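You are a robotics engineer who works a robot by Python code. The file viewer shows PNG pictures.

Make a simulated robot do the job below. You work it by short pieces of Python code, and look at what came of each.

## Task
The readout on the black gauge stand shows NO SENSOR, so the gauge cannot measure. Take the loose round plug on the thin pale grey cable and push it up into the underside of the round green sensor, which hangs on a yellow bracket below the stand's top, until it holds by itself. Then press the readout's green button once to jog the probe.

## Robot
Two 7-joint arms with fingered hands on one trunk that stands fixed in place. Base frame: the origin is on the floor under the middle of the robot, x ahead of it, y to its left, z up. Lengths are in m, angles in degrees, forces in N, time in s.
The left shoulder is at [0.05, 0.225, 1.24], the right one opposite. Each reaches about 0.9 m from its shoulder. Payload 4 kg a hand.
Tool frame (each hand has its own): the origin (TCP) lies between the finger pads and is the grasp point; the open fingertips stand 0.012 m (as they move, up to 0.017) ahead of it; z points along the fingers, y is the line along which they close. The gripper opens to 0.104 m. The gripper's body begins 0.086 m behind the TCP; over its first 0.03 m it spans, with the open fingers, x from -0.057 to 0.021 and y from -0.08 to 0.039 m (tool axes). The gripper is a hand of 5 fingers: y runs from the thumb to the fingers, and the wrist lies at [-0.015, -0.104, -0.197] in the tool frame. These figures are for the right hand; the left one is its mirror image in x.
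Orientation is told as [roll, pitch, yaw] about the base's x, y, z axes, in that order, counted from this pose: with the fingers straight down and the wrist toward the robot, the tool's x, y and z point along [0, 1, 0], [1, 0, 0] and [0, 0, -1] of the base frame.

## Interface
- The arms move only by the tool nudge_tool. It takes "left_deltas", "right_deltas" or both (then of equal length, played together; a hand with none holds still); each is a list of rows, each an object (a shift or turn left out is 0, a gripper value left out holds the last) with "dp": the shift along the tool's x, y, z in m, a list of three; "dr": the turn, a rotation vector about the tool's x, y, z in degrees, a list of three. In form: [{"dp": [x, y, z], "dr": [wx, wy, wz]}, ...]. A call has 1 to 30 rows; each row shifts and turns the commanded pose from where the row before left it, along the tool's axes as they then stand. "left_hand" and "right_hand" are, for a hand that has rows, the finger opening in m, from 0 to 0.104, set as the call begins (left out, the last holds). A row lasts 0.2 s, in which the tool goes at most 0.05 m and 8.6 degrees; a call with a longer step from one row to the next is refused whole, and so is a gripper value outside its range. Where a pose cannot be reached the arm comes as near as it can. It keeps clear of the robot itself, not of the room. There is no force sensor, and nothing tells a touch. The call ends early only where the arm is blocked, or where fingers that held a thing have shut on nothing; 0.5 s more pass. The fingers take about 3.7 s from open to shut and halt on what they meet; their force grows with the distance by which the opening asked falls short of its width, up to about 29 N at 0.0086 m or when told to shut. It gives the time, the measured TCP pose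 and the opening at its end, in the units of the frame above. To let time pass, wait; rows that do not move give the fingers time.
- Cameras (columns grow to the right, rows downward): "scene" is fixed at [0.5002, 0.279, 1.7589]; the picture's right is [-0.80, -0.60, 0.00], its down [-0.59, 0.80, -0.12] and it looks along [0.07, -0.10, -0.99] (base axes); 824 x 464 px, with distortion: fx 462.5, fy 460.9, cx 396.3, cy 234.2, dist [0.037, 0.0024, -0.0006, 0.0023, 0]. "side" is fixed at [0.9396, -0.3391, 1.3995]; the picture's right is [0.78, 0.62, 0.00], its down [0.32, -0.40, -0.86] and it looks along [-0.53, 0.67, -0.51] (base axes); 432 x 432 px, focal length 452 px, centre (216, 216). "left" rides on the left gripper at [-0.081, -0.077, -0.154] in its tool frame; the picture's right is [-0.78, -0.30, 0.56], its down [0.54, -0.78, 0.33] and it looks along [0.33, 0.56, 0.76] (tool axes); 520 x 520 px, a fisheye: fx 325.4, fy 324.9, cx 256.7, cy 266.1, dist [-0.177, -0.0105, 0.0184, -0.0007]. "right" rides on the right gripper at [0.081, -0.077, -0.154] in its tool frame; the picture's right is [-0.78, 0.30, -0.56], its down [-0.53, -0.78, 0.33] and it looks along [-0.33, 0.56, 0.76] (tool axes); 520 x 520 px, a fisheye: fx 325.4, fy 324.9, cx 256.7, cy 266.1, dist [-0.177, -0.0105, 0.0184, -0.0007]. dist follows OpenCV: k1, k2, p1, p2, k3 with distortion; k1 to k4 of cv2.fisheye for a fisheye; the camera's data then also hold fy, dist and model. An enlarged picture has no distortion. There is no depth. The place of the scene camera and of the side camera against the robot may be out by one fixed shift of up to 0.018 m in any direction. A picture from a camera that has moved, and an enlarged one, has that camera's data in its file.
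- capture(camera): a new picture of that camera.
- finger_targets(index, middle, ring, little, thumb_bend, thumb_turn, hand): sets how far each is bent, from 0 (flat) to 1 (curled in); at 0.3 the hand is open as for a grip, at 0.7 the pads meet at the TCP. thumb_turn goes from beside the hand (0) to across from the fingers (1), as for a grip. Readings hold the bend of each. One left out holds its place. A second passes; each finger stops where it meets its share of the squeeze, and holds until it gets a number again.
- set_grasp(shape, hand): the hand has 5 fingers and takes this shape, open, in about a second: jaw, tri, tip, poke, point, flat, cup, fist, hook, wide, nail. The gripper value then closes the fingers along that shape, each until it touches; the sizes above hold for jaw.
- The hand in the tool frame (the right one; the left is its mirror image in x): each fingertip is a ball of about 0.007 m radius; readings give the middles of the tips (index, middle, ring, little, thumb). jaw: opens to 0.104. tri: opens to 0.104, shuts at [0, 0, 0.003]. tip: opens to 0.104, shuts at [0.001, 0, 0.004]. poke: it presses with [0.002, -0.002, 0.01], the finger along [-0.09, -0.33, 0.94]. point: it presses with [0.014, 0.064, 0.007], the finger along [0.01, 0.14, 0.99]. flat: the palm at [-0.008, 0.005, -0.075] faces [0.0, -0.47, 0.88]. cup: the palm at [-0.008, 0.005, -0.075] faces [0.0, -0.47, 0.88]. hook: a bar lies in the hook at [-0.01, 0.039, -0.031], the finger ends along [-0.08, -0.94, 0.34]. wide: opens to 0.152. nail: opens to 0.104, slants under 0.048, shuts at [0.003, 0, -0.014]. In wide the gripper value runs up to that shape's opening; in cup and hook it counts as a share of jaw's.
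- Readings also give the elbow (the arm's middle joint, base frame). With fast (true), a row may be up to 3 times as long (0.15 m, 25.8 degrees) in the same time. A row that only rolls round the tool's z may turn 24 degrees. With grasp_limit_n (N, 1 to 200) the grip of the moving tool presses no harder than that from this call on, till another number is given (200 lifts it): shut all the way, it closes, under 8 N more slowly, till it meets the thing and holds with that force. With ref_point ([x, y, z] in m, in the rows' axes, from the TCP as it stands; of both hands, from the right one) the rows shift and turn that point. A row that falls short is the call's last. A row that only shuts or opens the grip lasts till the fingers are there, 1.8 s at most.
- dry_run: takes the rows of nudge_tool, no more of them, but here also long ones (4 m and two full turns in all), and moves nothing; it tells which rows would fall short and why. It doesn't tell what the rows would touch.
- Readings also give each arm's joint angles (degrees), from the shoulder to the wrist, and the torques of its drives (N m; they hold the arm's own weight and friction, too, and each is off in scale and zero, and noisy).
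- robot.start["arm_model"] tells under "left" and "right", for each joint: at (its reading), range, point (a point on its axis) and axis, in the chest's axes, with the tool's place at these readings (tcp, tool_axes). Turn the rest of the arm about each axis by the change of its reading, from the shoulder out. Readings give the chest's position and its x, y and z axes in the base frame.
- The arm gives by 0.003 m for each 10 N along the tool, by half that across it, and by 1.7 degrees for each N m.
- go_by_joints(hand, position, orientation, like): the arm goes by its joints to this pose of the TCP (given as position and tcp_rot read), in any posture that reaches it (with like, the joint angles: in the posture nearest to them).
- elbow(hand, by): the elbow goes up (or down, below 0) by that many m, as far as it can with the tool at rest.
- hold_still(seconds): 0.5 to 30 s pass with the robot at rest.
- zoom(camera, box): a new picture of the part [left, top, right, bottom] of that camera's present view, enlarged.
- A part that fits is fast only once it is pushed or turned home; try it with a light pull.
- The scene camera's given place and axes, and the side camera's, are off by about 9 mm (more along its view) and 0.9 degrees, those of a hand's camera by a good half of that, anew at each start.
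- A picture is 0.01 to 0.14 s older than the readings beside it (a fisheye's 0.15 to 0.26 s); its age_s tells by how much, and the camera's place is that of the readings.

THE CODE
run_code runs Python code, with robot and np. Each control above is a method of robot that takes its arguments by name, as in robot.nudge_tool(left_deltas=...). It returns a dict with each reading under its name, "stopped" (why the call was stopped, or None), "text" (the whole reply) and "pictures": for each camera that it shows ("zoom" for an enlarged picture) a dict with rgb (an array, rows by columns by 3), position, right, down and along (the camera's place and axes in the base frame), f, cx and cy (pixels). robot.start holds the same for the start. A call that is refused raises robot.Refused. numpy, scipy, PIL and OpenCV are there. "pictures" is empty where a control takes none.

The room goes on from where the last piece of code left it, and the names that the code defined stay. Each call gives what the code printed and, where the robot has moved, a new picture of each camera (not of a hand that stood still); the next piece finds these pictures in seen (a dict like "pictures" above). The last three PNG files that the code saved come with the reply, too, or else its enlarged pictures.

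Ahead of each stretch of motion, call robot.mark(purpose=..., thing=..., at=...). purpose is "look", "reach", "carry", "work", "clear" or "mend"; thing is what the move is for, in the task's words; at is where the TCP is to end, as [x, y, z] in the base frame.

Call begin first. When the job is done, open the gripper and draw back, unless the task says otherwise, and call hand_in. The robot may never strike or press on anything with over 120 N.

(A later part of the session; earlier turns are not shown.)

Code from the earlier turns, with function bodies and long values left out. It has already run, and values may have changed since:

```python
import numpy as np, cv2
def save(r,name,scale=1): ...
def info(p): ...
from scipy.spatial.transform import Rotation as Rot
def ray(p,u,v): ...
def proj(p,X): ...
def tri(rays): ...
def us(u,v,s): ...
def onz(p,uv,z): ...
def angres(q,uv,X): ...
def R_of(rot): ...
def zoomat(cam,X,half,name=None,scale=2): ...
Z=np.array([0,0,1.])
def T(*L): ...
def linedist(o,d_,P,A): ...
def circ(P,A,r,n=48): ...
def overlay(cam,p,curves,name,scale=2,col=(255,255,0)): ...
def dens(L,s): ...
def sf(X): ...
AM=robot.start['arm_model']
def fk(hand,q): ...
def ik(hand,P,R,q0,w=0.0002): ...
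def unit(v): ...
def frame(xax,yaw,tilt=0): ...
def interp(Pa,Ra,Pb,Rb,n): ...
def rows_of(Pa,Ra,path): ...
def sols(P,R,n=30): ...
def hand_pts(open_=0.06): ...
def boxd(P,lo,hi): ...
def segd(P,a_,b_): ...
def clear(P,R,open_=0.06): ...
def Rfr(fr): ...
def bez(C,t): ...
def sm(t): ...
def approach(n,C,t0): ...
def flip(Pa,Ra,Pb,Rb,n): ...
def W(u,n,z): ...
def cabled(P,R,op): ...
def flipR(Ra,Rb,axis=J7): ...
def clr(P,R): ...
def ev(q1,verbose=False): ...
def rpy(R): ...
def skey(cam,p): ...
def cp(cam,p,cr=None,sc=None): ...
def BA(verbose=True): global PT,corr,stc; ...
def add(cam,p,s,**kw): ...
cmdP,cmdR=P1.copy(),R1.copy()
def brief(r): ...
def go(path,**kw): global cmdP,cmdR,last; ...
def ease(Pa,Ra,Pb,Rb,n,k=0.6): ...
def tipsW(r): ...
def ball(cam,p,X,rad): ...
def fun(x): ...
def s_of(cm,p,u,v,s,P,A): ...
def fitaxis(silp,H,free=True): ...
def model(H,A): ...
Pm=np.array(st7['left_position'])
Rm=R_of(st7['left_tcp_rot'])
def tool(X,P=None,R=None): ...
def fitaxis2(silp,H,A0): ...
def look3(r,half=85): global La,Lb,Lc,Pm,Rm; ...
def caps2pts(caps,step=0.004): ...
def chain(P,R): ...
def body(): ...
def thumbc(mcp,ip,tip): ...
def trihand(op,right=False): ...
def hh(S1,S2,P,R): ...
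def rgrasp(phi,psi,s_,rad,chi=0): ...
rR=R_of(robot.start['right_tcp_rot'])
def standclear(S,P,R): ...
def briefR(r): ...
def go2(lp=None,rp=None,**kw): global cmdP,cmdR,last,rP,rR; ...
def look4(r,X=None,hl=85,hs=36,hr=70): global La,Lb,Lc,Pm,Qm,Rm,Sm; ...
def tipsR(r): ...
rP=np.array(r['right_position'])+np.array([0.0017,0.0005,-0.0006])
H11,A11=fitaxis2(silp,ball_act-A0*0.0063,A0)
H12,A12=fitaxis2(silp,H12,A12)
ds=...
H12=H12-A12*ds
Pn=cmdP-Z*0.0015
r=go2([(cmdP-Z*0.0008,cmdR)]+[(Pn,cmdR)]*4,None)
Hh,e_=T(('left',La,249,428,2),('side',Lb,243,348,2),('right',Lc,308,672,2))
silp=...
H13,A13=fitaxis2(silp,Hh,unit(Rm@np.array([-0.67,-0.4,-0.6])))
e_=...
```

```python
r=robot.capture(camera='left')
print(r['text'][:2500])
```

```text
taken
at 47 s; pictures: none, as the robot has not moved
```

```python
print(last['text'])
look4(last,X=H13-A13*0.02,hl=130,hs=50,hr=90)
```

```text
time: 46.8
left_position: [0.5367, 0.2569, 0.7572]
left_tcp_rot: [-90.8, 2.4, 77.9]
left_opening: 0.0403
left_shape: fingers
left_bend: [0.96, 0.81, 1.0, 1.0, 0.44, 0.94]
left_fingertips: [[-0.005, -0.0189, -0.0498], [0.0093, -0.0121, -0.0189], [0.025, -0.0044, -0.064], [0.0359, -0.0059, -0.0716], [-0.0178, -0.0271, 0.0032]]
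left_joint angles: [3.7, 23.1, -43.8, 74.0, 97.3, 63.2, 33.6]
left_joint torques: [8.59, 3.83, 2.59, 5.36, -0.59, 0.59, -0.16]
left_elbow: [0.0843, 0.3491, 0.9149]
right_position: [0.5075, 0.2915, 0.8225]
right_tcp_rot: [0.0, 0.0, 32.5]
right_opening: 0.0353
right_shape: tri
right_bend: [0.56, 0.57, 0.95, 0.96, 0.57, 1.0]
right_fingertips: [[0.0092, 0.0246, 0.0036], [-0.0091, 0.0237, 0.0036], [-0.0242, -0.0073, -0.0553], [-0.0357, -0.0081, -0.0618], [0.0, -0.0261, 0.0028]]
right_joint angles: [60.4, -19.8, -91.0, 53.4, 32.3, -56.2, 54.4]
right_joint torques: [25.45, -6.23, 3.5, 4.13, -0.48, 0.39, -0.27]
right_elbow: [0.3312, -0.0892, 1.0779]
left joints allow a turn about the tool's z of: [360.0, -230.0]
chest position: [0.0001, -0.0007, 1.2404]
chest axes: [[1.0, 0.0, 0.0], [0.0, 1.0, 0.0], [0.0, 0.0, 1.0]]
at 47 s; pictures: a.png, b.png, c.png
```

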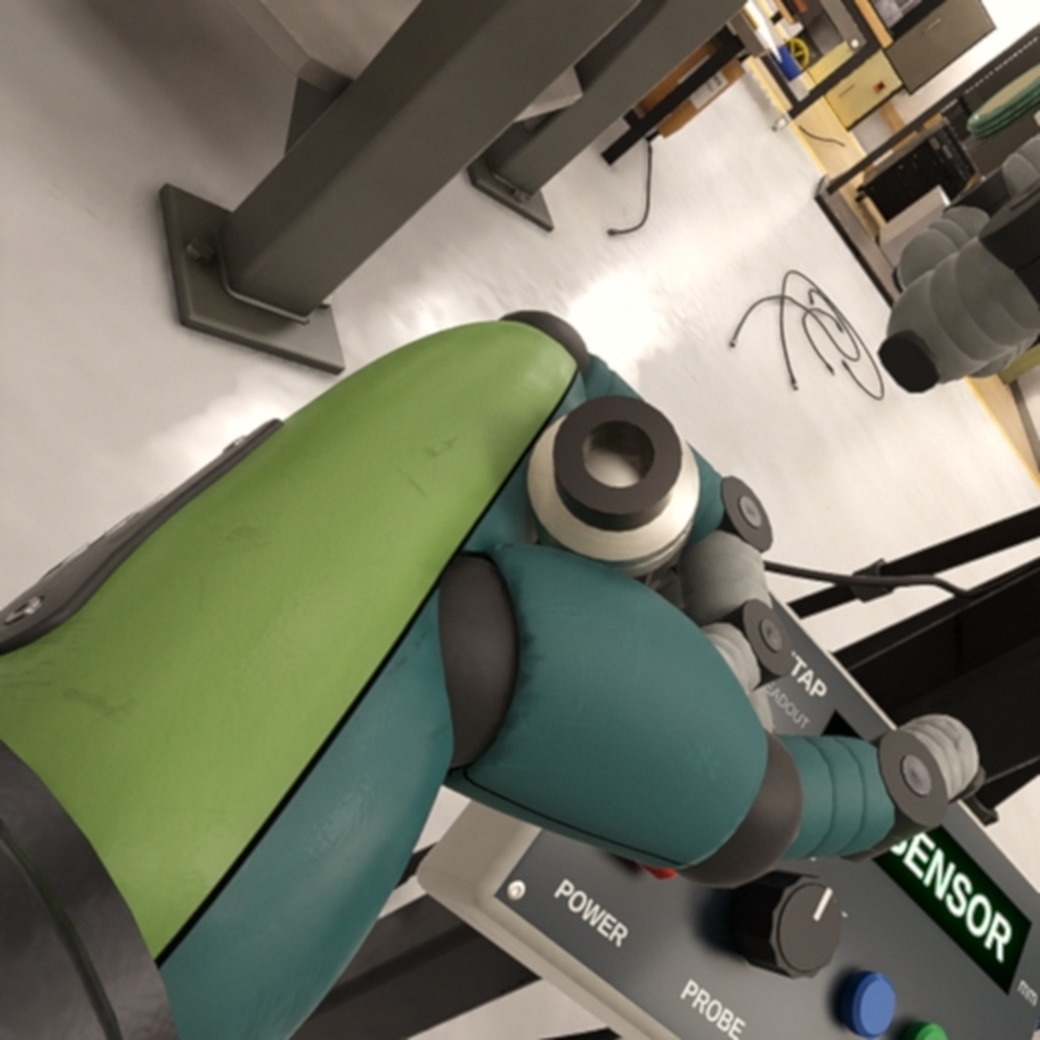

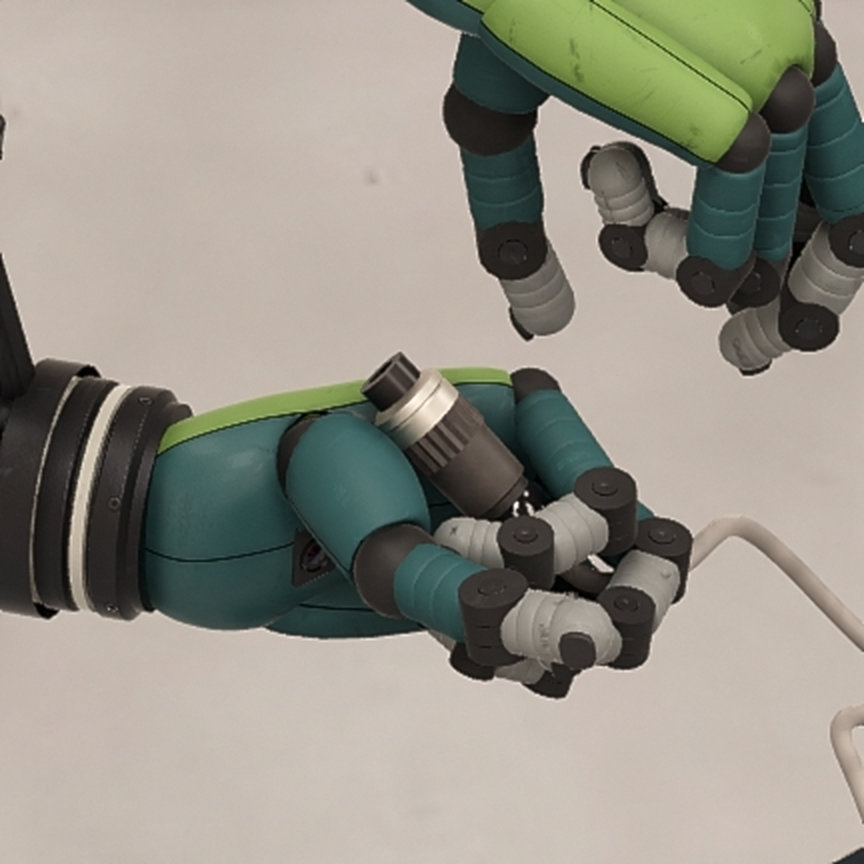

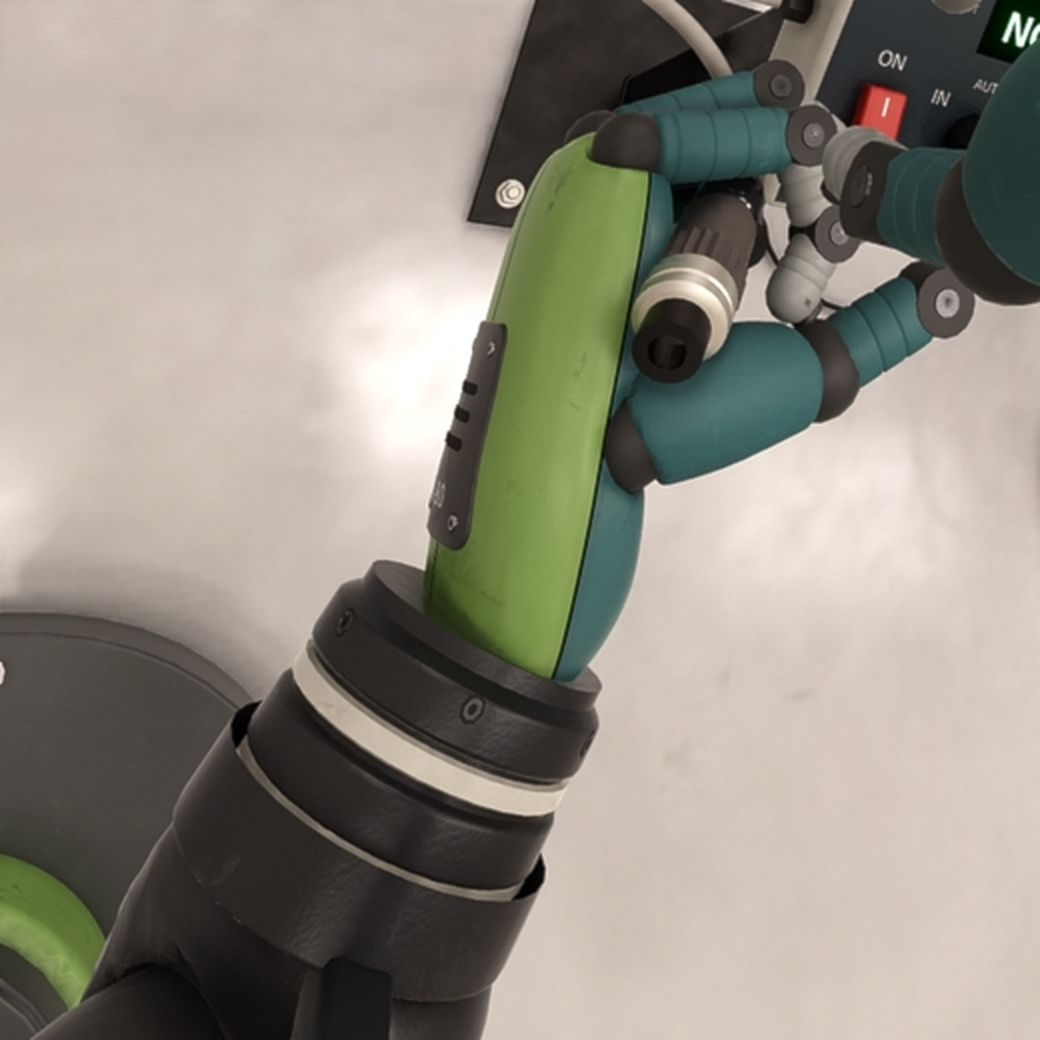

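```python
p=robot.capture(camera='side')['pictures']['side']; save(p,'a.png',2)
zoomat('side',np.array([0.55,0.29,0.75]),100,'b.png')
zoomat('scene',np.array([0.55,0.27,0.75]),110,'c.png')
```

```text
at 47 s; pictures: a.png, b.png, c.png
```

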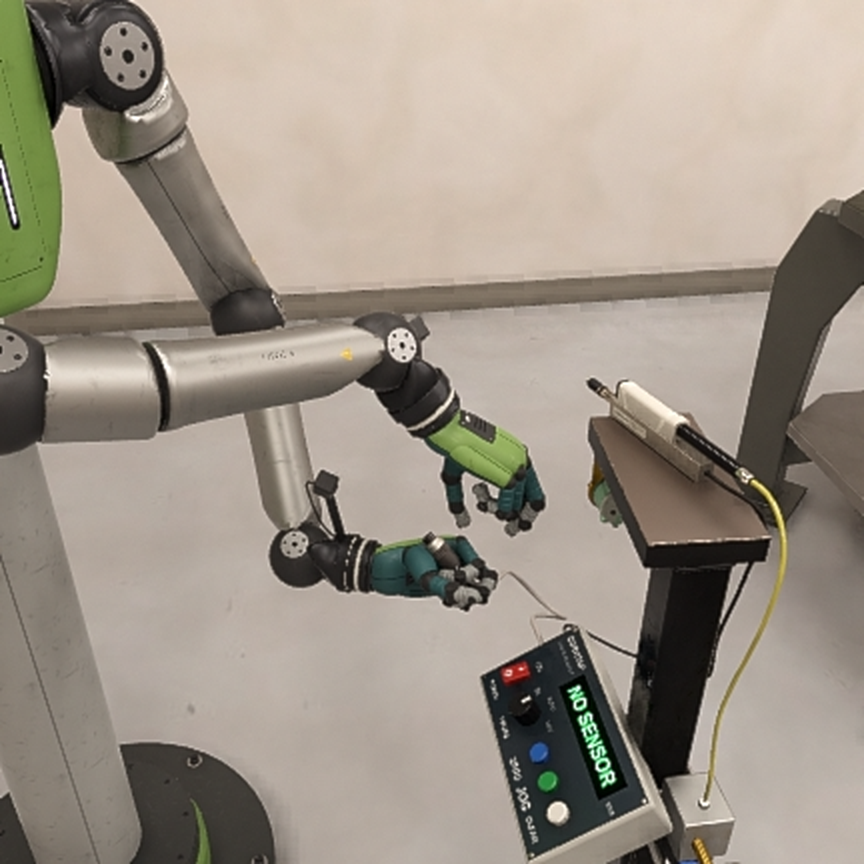

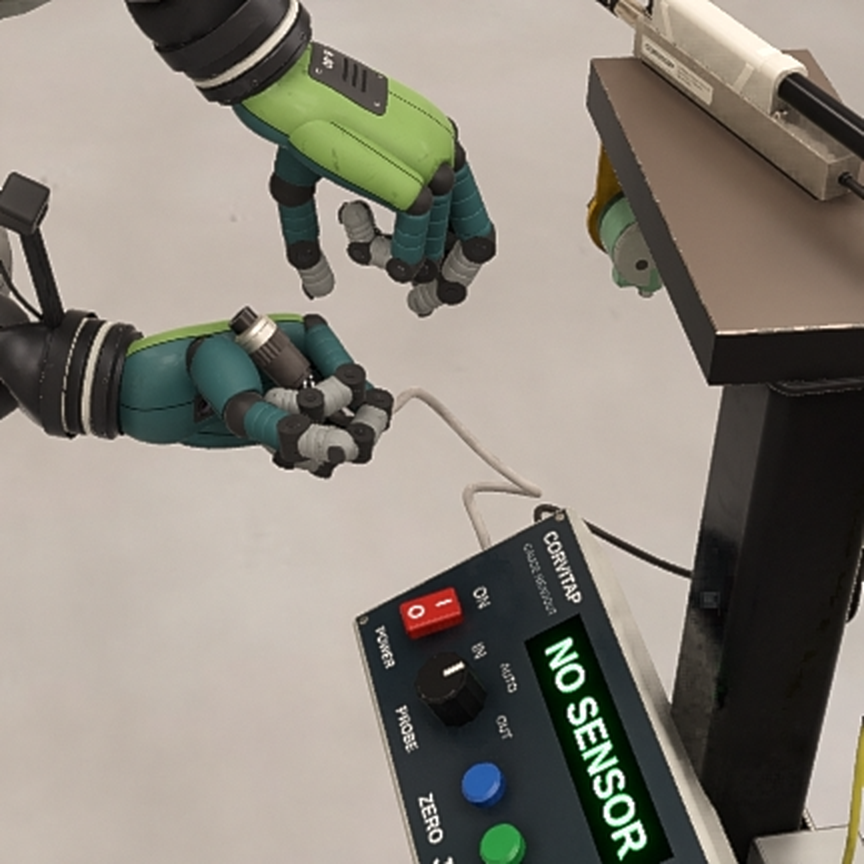

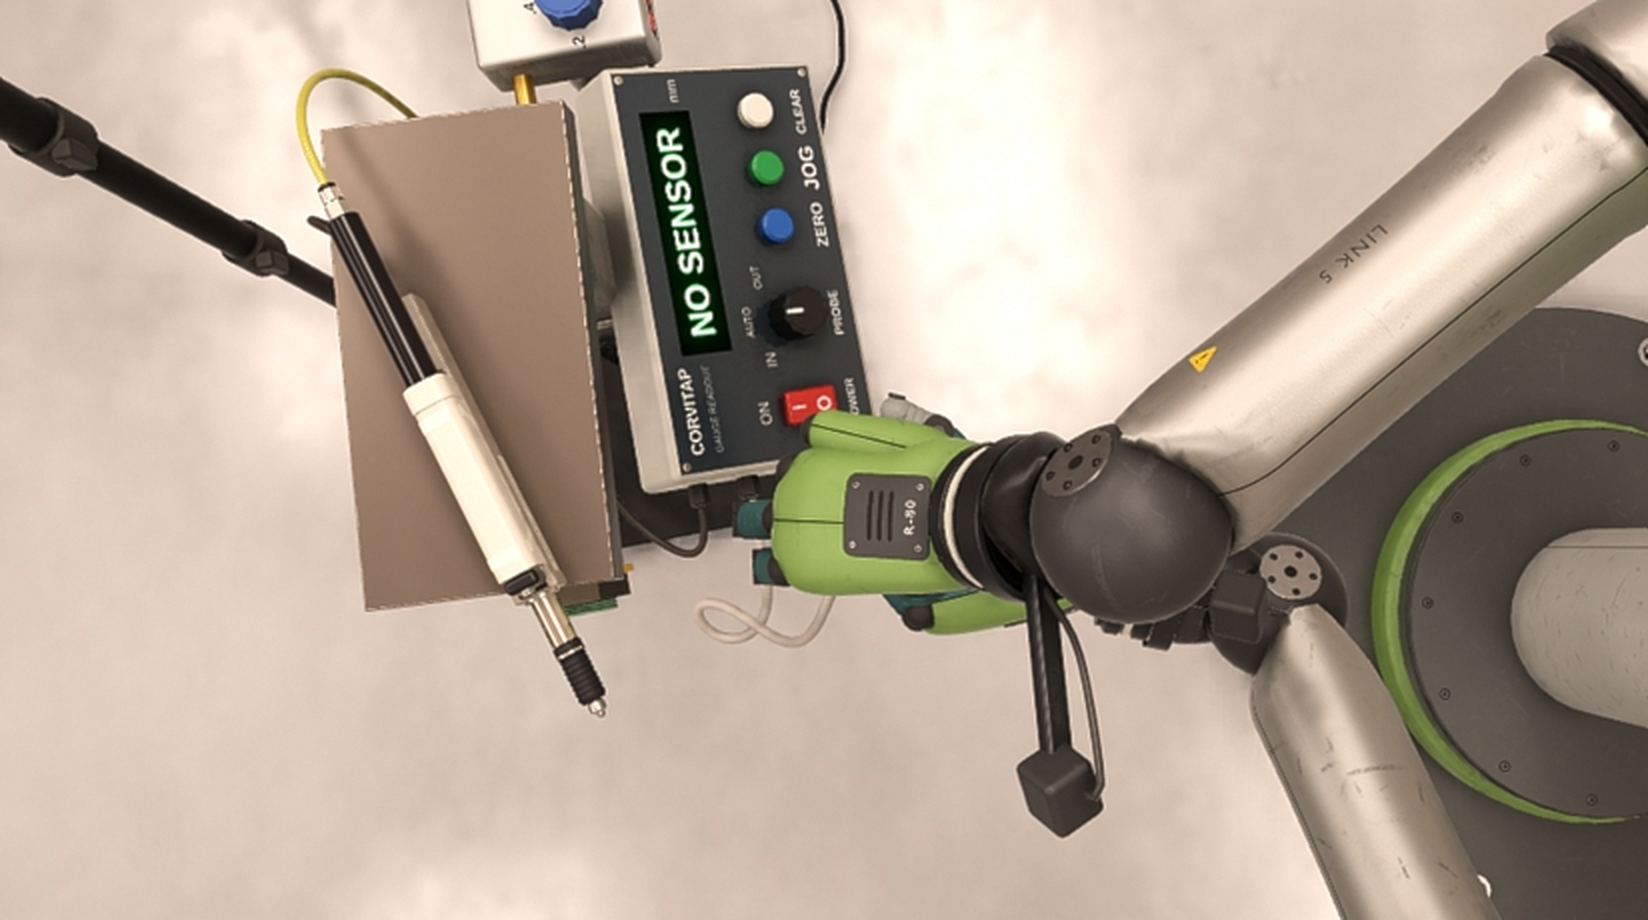

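```python
import re
G=globals()
print([k for k in G if re.fullmatch(r'[HA]\d+\w*',k)])
for k,v in list(G.items()):
    if isinstance(v,dict) and 'left_bend' in v: print(k,v['time'],v['left_bend'],v['left_position'],v['left_tcp_rot'],v['left_fingertips'])
for k in G:
    if re.fullmatch(r'H\d+',k) and 'A'+k[1:] in G: print(k,np.round(G[k],4),np.round(G['A'+k[1:]],3))
print(T(('left',La,618,455,2),('side',Lb,383,371,2),('right',Lc,667,352,2)))
print(T(('left',La,618,455,2),('right',Lc,667,352,2)))
print(T(('side',Lb,383,371,2),('right',Lc,667,352,2)))
for cm,p,nm in (('left',La,'a.png'),('side',Lb,'b.png'),('right',Lc,'c.png')):
    overlay(cm,p,model(H13,A13),nm); print(p.get('age_s'))
print(AM['right']['range'],AM['left']['range'])
```

```text
['H5', 'A5', 'H6', 'A6', 'H7', 'A7', 'H8', 'A8', 'H9', 'A9', 'A0', 'H11', 'A11', 'H12', 'A12', 'H13', 'A13']
st1 4.7 [0.31, 0.3, 0.95, 0.96, 0.3, 0.97] [0.4836, 0.2326, 0.9967] [46.3, -38.9, -52.1] [[-0.0088, 0.0584, 0.0031], [0.009, 0.0596, 0.0037], [0.0251, -0.0072, -0.0552], [0.037, -0.0083, -0.0605], [0.0, -0.0603, 0.0015]]
last 46.8 [0.96, 0.81, 1.0, 1.0, 0.44, 0.94] [0.5367, 0.2569, 0.7572] [-90.8, 2.4, 77.9] [[-0.005, -0.0189, -0.0498], [0.0093, -0.0121, -0.0189], [0.025, -0.0044, -0.064], [0.0359, -0.0059, -0.0716], [-0.0178, -0.0271, 0.0032]]
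st2 8.0 [0.51, 0.51, 0.95, 0.96, 0.52, 1.0] [0.5375, 0.2201, 0.7287] [84.5, -5.6, -48.3] [[-0.0092, 0.0313, 0.0039], [0.0096, 0.0318, 0.0042], [0.0251, -0.0072, -0.0552], [0.0366, -0.0078, -0.0618], [0.0006, -0.0336, 0.003]]
st3 9.4 [0.56, 0.56, 0.95, 0.96, 0.58, 1.0] [0.5909, 0.2671, 0.7176] [84.3, -5.6, -48.2] [[-0.0091, 0.0246, 0.0051], [0.0095, 0.0254, 0.0035], [0.0251, -0.0072, -0.0552], [0.0375, -0.008, -0.0616], [0.0002, -0.0259, 0.0029]]
st4 11.3 [0.65, 0.66, 1.0, 1.0, 0.65, 1.0] [0.5898, 0.2651, 0.7186] [84.3, -5.6, -48.2] [[-0.0115, 0.0128, 0.0032], [0.0103, 0.013, 0.0046], [0.0252, -0.0075, -0.0617], [0.0361, -0.0068, -0.0671], [0.0002, -0.0155, 0.0033]]
st5 17.5 [0.64, 0.66, 1.0, 1.0, 0.64, 1.0] [0.603, 0.3464, 0.7721] [-89.8, -0.1, 77.9] [[-0.0134, 0.0127, 0.0039], [0.0081, 0.0131, 0.0042], [0.0257, -0.0036, -0.0661], [0.0359, -0.0059, -0.0716], [-0.0015, -0.0144, 0.0025]]
st6 19.6 [0.67, 0.66, 1.0, 1.0, 0.65, 1.0] [0.6181, 0.3608, 0.7866] [-90.8, 2.3, 77.8] [[-0.0072, 0.0121, 0.0034], [0.0081, 0.0131, 0.0042], [0.0257, -0.0036, -0.0661], [0.0359, -0.0059, -0.0716], [-0.0024, -0.0127, 0.0033]]
st7 20.1 [0.72, 0.71, 1.0, 1.0, 0.68, 1.0] [0.6181, 0.3607, 0.7867] [-90.9, 2.3, 77.8] [[-0.0078, 0.0044, 0.0004], [0.0066, 0.0066, 0.0007], [0.0257, -0.0036, -0.0661], [0.0359, -0.0059, -0.0716], [0.0013, -0.0008, -0.0018]]
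st8 25.7 [0.62, 0.87, 1.0, 1.0, 0.64, 0.93] [0.5995, 0.3395, 0.7711] [-90.9, 2.3, 77.8] [[-0.0065, 0.0174, 0.0049], [0.0098, -0.0183, -0.0298], [0.0257, -0.0036, -0.0661], [0.0359, -0.0059, -0.0716], [-0.0158, -0.0129, 0.0023]]
st9 32.3 [0.62, 0.87, 1.0, 1.0, 0.64, 0.85] [0.5468, 0.2711, 0.7709] [-90.9, 2.3, 77.8] [[-0.0065, 0.0174, 0.0049], [0.0098, -0.0183, -0.0298], [0.0257, -0.0036, -0.0661], [0.0359, -0.0059, -0.0716], [-0.0241, -0.0114, 0.0009]]
st10 35.9 [0.62, 0.87, 1.0, 1.0, 0.65, 0.88] [0.5488, 0.2719, 0.7717] [-91.1, 2.5, 77.7] [[-0.0065, 0.0174, 0.0049], [0.0087, -0.0168, -0.0319], [0.0257, -0.0036, -0.0661], [0.0359, -0.0059, -0.0716], [-0.0217, -0.0119, 0.001]]
st11 37.8 [0.62, 0.86, 1.0, 1.0, 0.65, 0.88] [0.5369, 0.2585, 0.7621] [-91.0, 2.9, 77.6] [[-0.0065, 0.0174, 0.0049], [0.0124, -0.02, -0.028], [0.0249, -0.0051, -0.0675], [0.0359, -0.0059, -0.0716], [-0.0217, -0.0119, 0.001]]
st12 45.5 [0.94, 0.82, 1.0, 1.0, 0.44, 0.94] [0.5389, 0.2579, 0.7585] [-90.6, 2.8, 77.8] [[-0.0049, -0.018, -0.0461], [0.0086, -0.0155, -0.0179], [0.0245, -0.0037, -0.0672], [0.0359, -0.0059, -0.0716], [-0.0178, -0.0271, 0.0032]]
st13 46.8 [0.96, 0.81, 1.0, 1.0, 0.44, 0.94] [0.5367, 0.2569, 0.7572] [-90.8, 2.4, 77.9] [[-0.005, -0.0189, -0.0498], [0.0093, -0.0121, -0.0189], [0.025, -0.0044, -0.064], [0.0359, -0.0059, -0.0716], [-0.0178, -0.0271, 0.0032]]
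H5 [0.6028 0.3468 0.8057] [ 0.004 -0.045  0.999]
H6 [0.615  0.3655 0.8222] [-0.058  0.01   0.998]
H7 [0.563  0.3513 0.8125] [-0.456 -0.643  0.616]
H8 [0.5268 0.3381 0.8073] [-0.551 -0.354  0.756]
H9 [0.4758 0.2731 0.8077] [-0.561 -0.311  0.767]
H11 [0.4851 0.2802 0.8174] [-0.194  0.006  0.981]
H12 [0.4792 0.2747 0.8119] [-0.231 -0.034  0.972]
H13 [0.447  0.2657 0.7875] [-0.72  -0.178  0.671]
(array([0.446 , 0.2668, 0.7868]), array([0.0016, 0.0002, 0.0016]))
(array([0.4457, 0.2667, 0.787 ]), array([0.0016, 0.0016]))
(array([0.4469, 0.2658, 0.7877]), array([0.0001, 0.0001]))
0.23
0.109
0.216
[[-66.0, 170.0], [-23.0, 147.0], [-147.0, 147.0], [2.0, 144.0], [-164.0, 164.0], [-115.0, 115.0], [-172.0, 172.0]] [[-66.0, 170.0], [-23.0, 147.0], [-147.0, 147.0], [2.0, 144.0], [-164.0, 164.0], [-115.0, 115.0], [-172.0, 172.0]]
at 47 s; pictures: a.png, b.png, c.png
```

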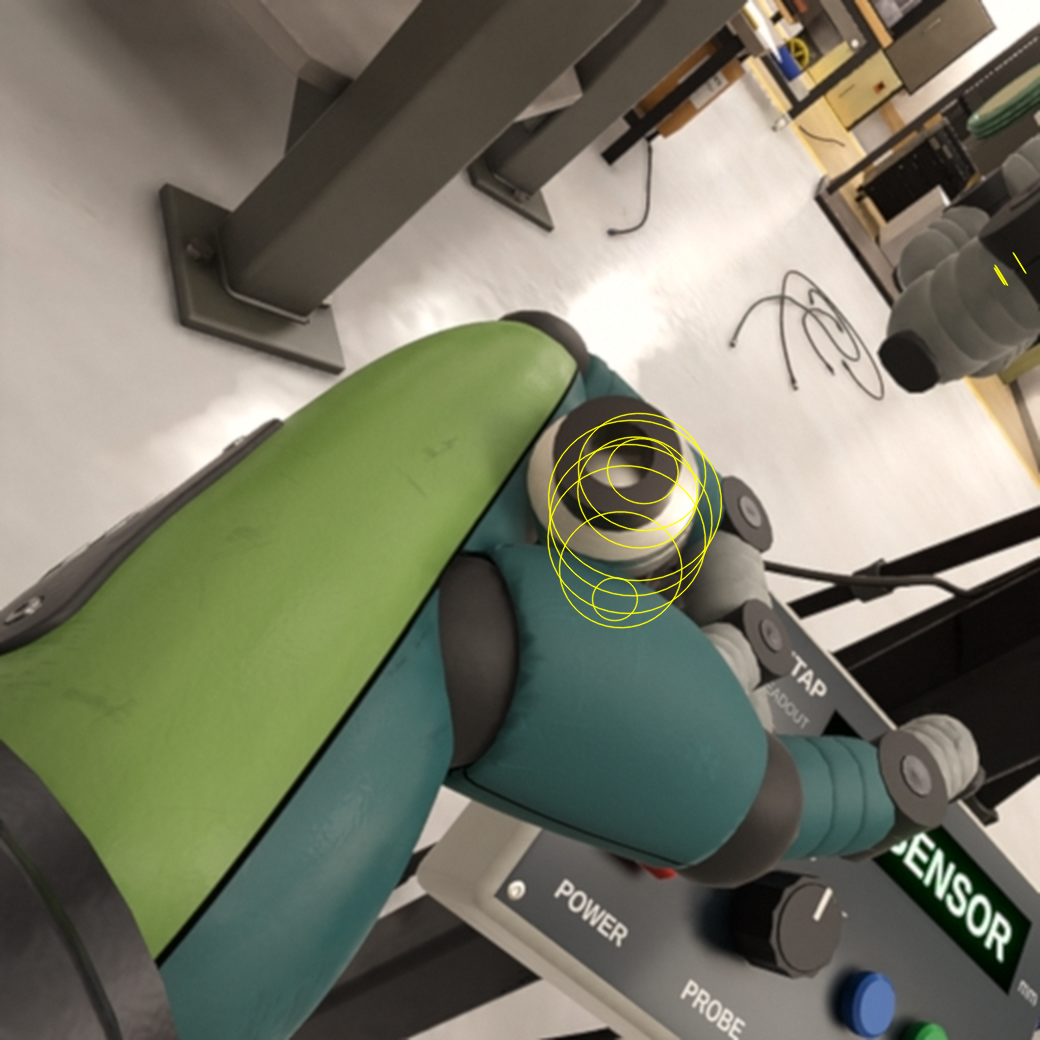

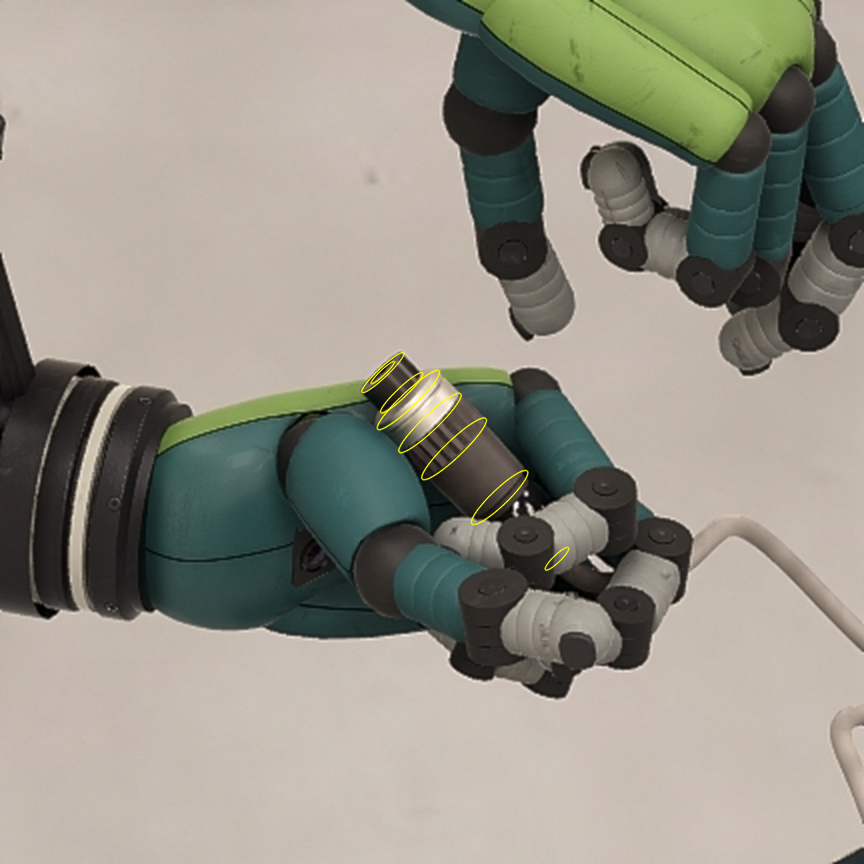

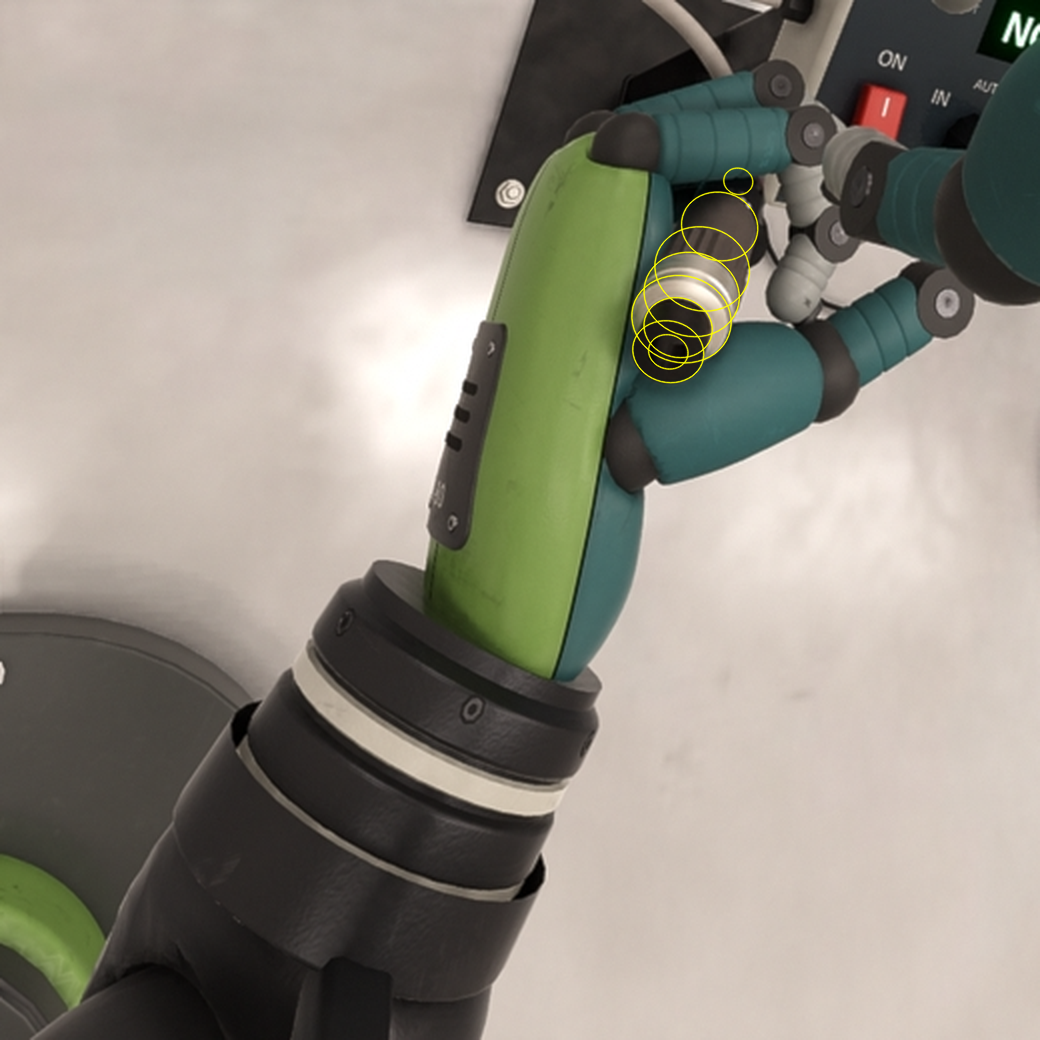

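```python
def Rr(A,yaw,psi):
    h=np.array([np.cos(np.radians(yaw)),np.sin(np.radians(yaw)),0]); y=unit(h-Z*(h@A)/A[2])
    z=unit(-Z-y*(-Z@y)); x=np.cross(y,z)
    return np.stack([x,y,z],1)@Rot.from_euler('y',psi,degrees=True).as_matrix()
qR=np.array(last['right_joint angles'])
Hn=np.array([0.464,0.260,0.797]); An=unit(np.array([-0.5,-0.3,0.81]))
for yaw in (60,75,90,105,120):
    for psi in (-20,0,20,35):
        R=Rr(An,yaw,psi); q,e=ik('right',Hn,R,qR)
        print(yaw,psi,'zR',R[:,2].round(2),'A in R',(R.T@An).round(2),q.round(0),round(e,4))
d=robot.dry_run(right_deltas=rows_of(rP,rR,ease(rP,rR,Hn+Z*0.03,Rr(An,105,0),12)))
print(d['text'])
```

```text
60 -20 zR [ 0.55  0.26 -0.8 ] A in R [-0.06 -0.   -1.  ] [  48.   -2. -102.   77.  -30.  -45.   76.] 0.0002
60 0 zR [ 0.27  0.46 -0.85] A in R [ 0.28 -0.   -0.96] [ 38.   2. -81.  76.  -2. -18.  44.] 0.0002
60 20 zR [-0.05  0.6  -0.8 ] A in R [ 0.59 -0.   -0.8 ] [  55.    2. -101.   65.   26.    7.   52.] 0.0001
60 35 zR [-0.28  0.66 -0.69] A in R [ 0.78 -0.   -0.62] [ 29. -13. -37.  49.  89. -51. -63.] 0.0004
75 -20 zR [ 0.44  0.33 -0.83] A in R [ 0.07  0.   -1.  ] [ 46.   2. -91.  77. -12. -25.  46.] 0.0002
75 0 zR [ 0.12  0.44 -0.89] A in R [ 0.41 -0.   -0.91] [  60.    1. -105.   70.   23.   -4.   43.] 0.0001
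75 20 zR [-0.22  0.51 -0.83] A in R [ 0.69  0.   -0.72] [ 35. -10. -48.  51.  85. -50. -60.] 0.0004
75 35 zR [-0.46  0.51 -0.73] A in R [ 0.86 -0.   -0.52] [ 45. -20. -34.  21.  91. -66. -73.] 0.001
90 -20 zR [ 0.34  0.33 -0.88] A in R [ 0.17 -0.   -0.98] [  62.   -1. -107.   73.   14.  -13.   36.] 0.0001
90 0 zR [ 0.    0.35 -0.94] A in R [ 0.5   0.   -0.87] [ 42.  -6. -65.  59.  79. -42. -55.] 0.0004
90 20 zR [-0.34  0.33 -0.88] A in R [ 0.77 -0.   -0.64] [ 47. -20. -45.  28.  85. -65. -71.] 0.0006
90 35 zR [-0.57  0.28 -0.77] A in R [ 0.91  0.   -0.42] [ 57. -23. -85.  10. 137. -68. -76.] 0.2516
105 -20 zR [ 0.28  0.26 -0.92] A in R [ 0.24 -0.   -0.97] [ 53.  -3. -87.  66.  75. -31. -52.] 0.0005
105 0 zR [-0.05  0.19 -0.98] A in R [ 0.56 -0.   -0.83] [ 47. -15. -61.  45.  79. -59. -68.] 0.0004
105 20 zR [-0.38  0.09 -0.92] A in R [ 0.81 -0.   -0.59] [ 61. -23. -89.  18. 125. -66. -77.] 0.205
105 35 zR [-0.6   0.01 -0.8 ] A in R [ 0.93 -0.   -0.36] [ 61. -23. -89.  16. 129. -71. -72.] 0.5301
120 -20 zR [ 0.29  0.18 -0.94] A in R [ 0.27  0.   -0.96] [ 52.  -9. -78.  58.  75. -50. -72.] 0.0004
120 0 zR [-0.01  0.01 -1.  ] A in R [ 0.58  0.   -0.81] [ 62. -23. -88.  28. 105. -62. -81.] 0.0218
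120 20 zR [-0.3  -0.16 -0.94] A in R [ 0.83  0.   -0.56] [ 63. -23. -90.  25. 112. -69. -74.] 0.458
120 35 zR [-0.5  -0.28 -0.82] A in R [ 0.94  0.   -0.33] [ 63. -23. -90.  23. 116. -75. -69.] 0.7813
every row is in reach
right fingertips at the last pose, as now bent (base frame): [[0.449, 0.282, 0.828], [0.466, 0.286, 0.828], [0.493, 0.249, 0.88], [0.504, 0.25, 0.887], [0.47, 0.236, 0.819]]
at 47 s; pictures: scene, side
```

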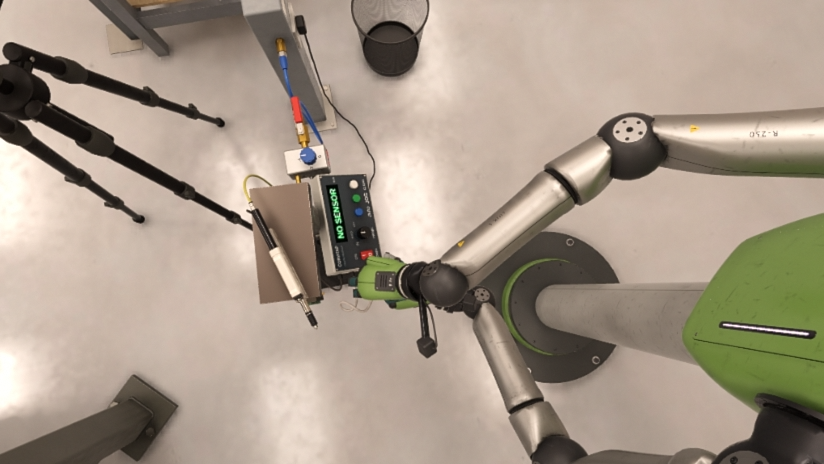

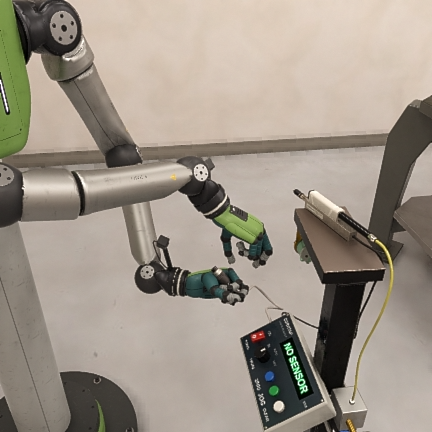

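```python
robot.mark(purpose='mend',thing='round plug',at=[0.464,0.26,0.797])
r=robot.finger_targets(index=0.55,middle=0.88,hand='left'); brief(r)
r=robot.set_grasp(shape='tip',hand='right'); last=r; brief(r); briefR(r); print(r['right_fingertips'])
look4(r,X=H13-A13*0.02,hl=130,hs=50,hr=90)
```

```text
t 48.0 stopped None pos [0.5367, 0.2569, 0.7571] rot [-90.8, 2.4, 77.9] open 0.0212
 err mm [ 0.7822  0.1869 -0.0384] deg [ 0.0709 -0.0496 -0.082 ]
 q [3.7, 23.1, -43.8, 74.0, 97.3, 63.2, 33.6] tau [8.3, 4.38, 2.62, 5.6, -0.56, 0.59, -0.15]
 bend [0.78, 0.88, 1.0, 1.0, 0.45, 0.95] tips [[-0.0064, 0.0007, -0.0172], [0.0088, -0.013, -0.0333], [-0.0169, -0.0287, 0.0034]]
t 48.9 stopped None pos [0.5367, 0.2569, 0.7571] rot [-90.8, 2.4, 77.9] open 0.0366
 err mm [ 0.7822  0.1869 -0.0384] deg [ 0.0709 -0.0496 -0.082 ]
 q [3.7, 23.2, -43.8, 74.0, 97.3, 63.2, 33.6] tau [8.29, 4.09, 2.74, 5.41, -0.63, 0.6, -0.14]
 bend [0.7, 0.88, 1.0, 1.0, 0.55, 0.94] tips [[-0.0054, 0.0157, -0.0033], [0.0088, -0.013, -0.0333], [-0.0132, -0.0362, 0.0036]]
R pos [0.5075, 0.2914, 0.8226] rot [0.0, 0.0, 32.5] open 0.091 err mm [-0.2 -1.  -0.2]
 q [60.4, -19.8, -91.0, 53.4, 32.3, -56.2, 54.4]  bend [0.32, 0.91, 0.95, 0.96, 0.34, 0.98] tips [[0.0005, 0.0578, 0.0018], [-0.0093, -0.0032, -0.0433], [0.0006, -0.0586, 0.0023]]
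[[0.0005, 0.0578, 0.0018], [-0.0093, -0.0032, -0.0433], [-0.0242, -0.0073, -0.0553], [-0.0357, -0.0081, -0.0618], [0.0006, -0.0586, 0.0023]]
at 52 s; pictures: scene, right, left, side, a.png, b.png, c.png
```

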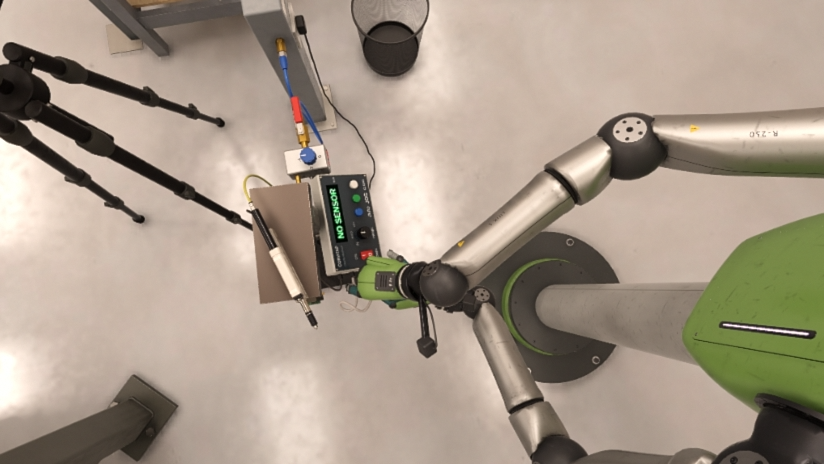

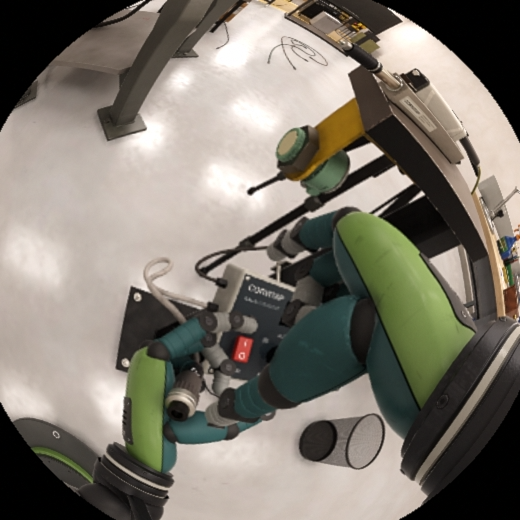

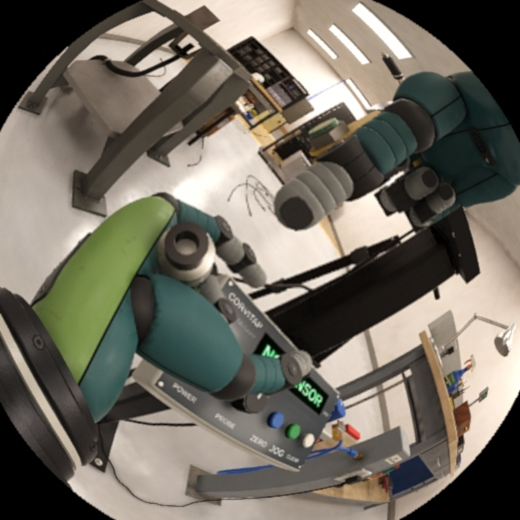

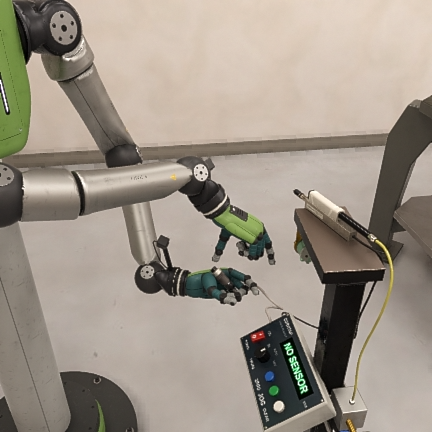

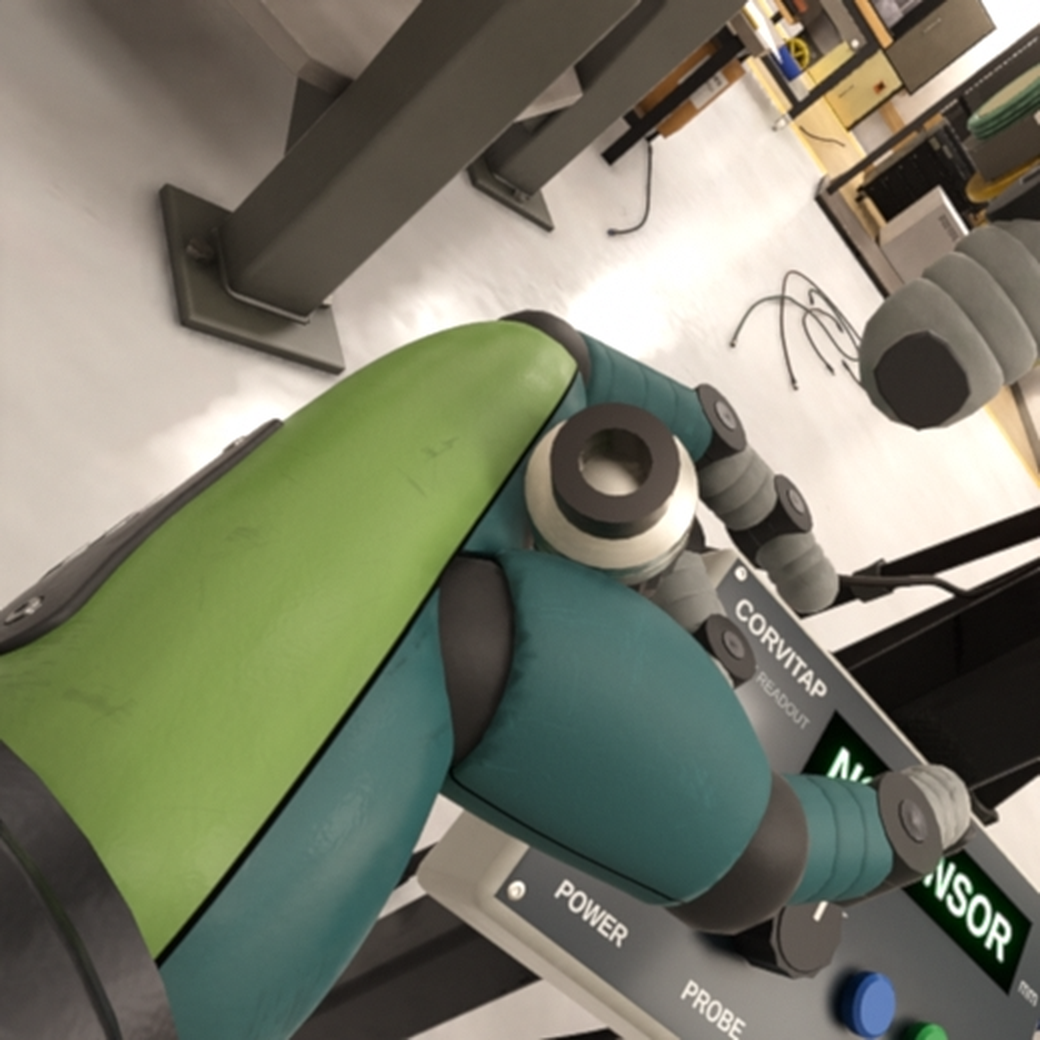

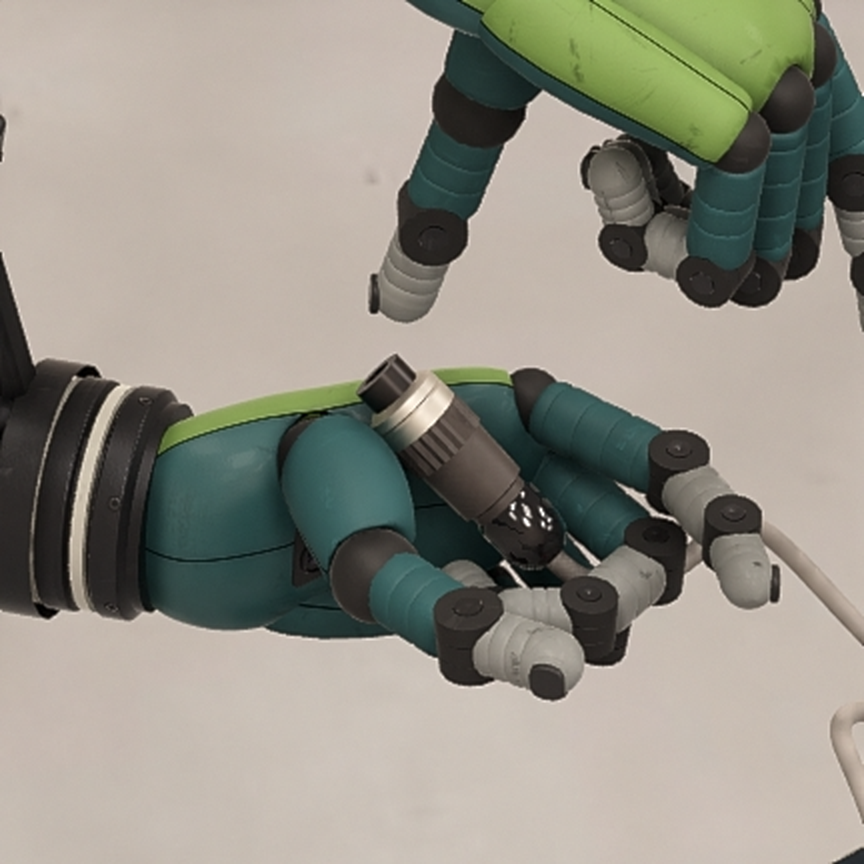

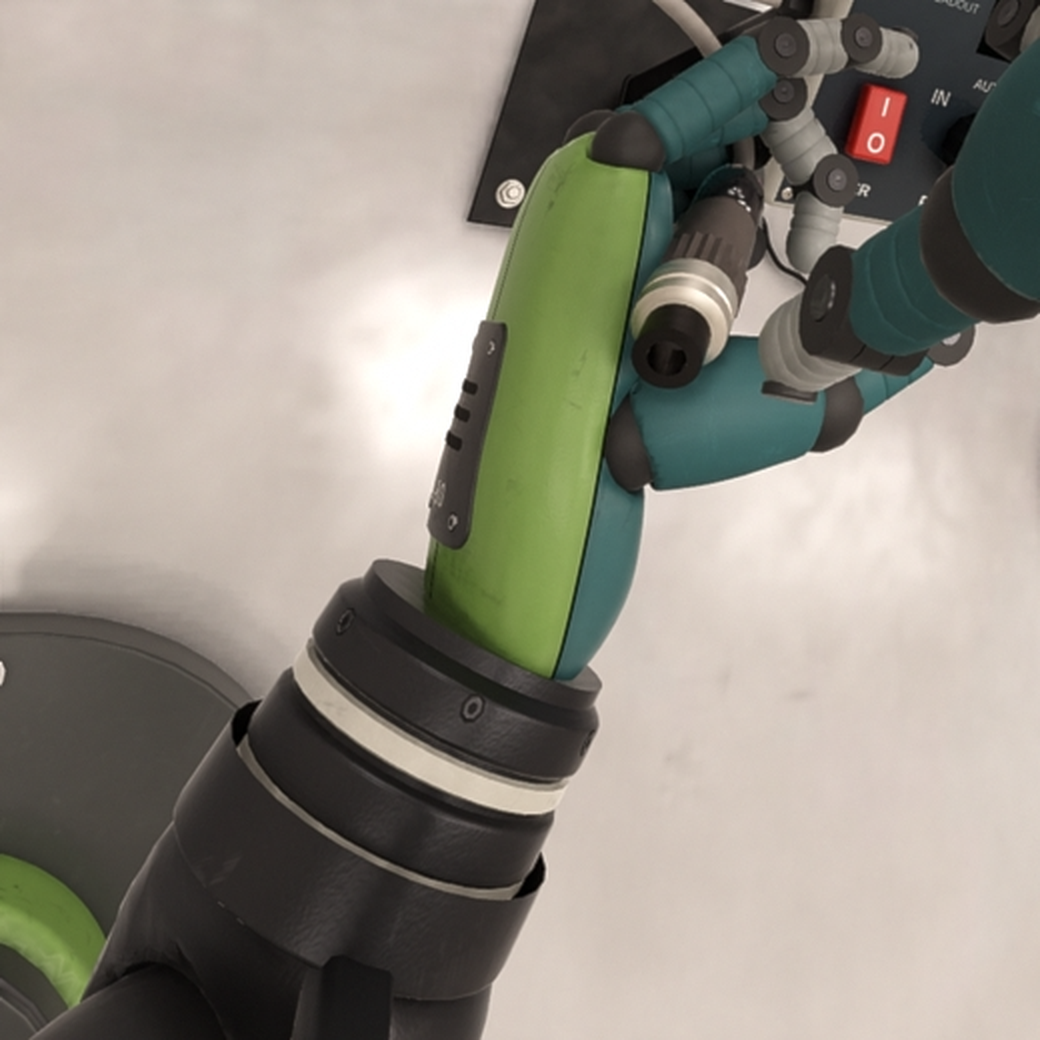

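```python
r=robot.finger_targets(thumb_bend=0.78,hand='left'); last=r; brief(r)
look4(r,X=H13-A13*0.02+np.array([0.01,0,0.005]),hl=130,hs=50,hr=90)
```

```text
t 55.0 stopped None pos [0.5367, 0.2569, 0.7571] rot [-90.8, 2.4, 77.9] open 0.0027
 err mm [ 0.7822  0.1869 -0.0384] deg [ 0.0709 -0.0496 -0.082 ]
 q [3.7, 23.2, -43.8, 74.0, 97.3, 63.2, 33.6] tau [8.56, 4.03, 2.76, 5.63, -0.57, 0.66, -0.18]
 bend [0.53, 0.88, 1.0, 1.0, 0.85, 1.0] tips [[-0.0055, 0.0278, 0.0038], [0.0088, -0.013, -0.0333], [-0.0091, 0.0204, -0.0106]]
at 58 s; pictures: scene, left, side, a.png, b.png, c.png
```

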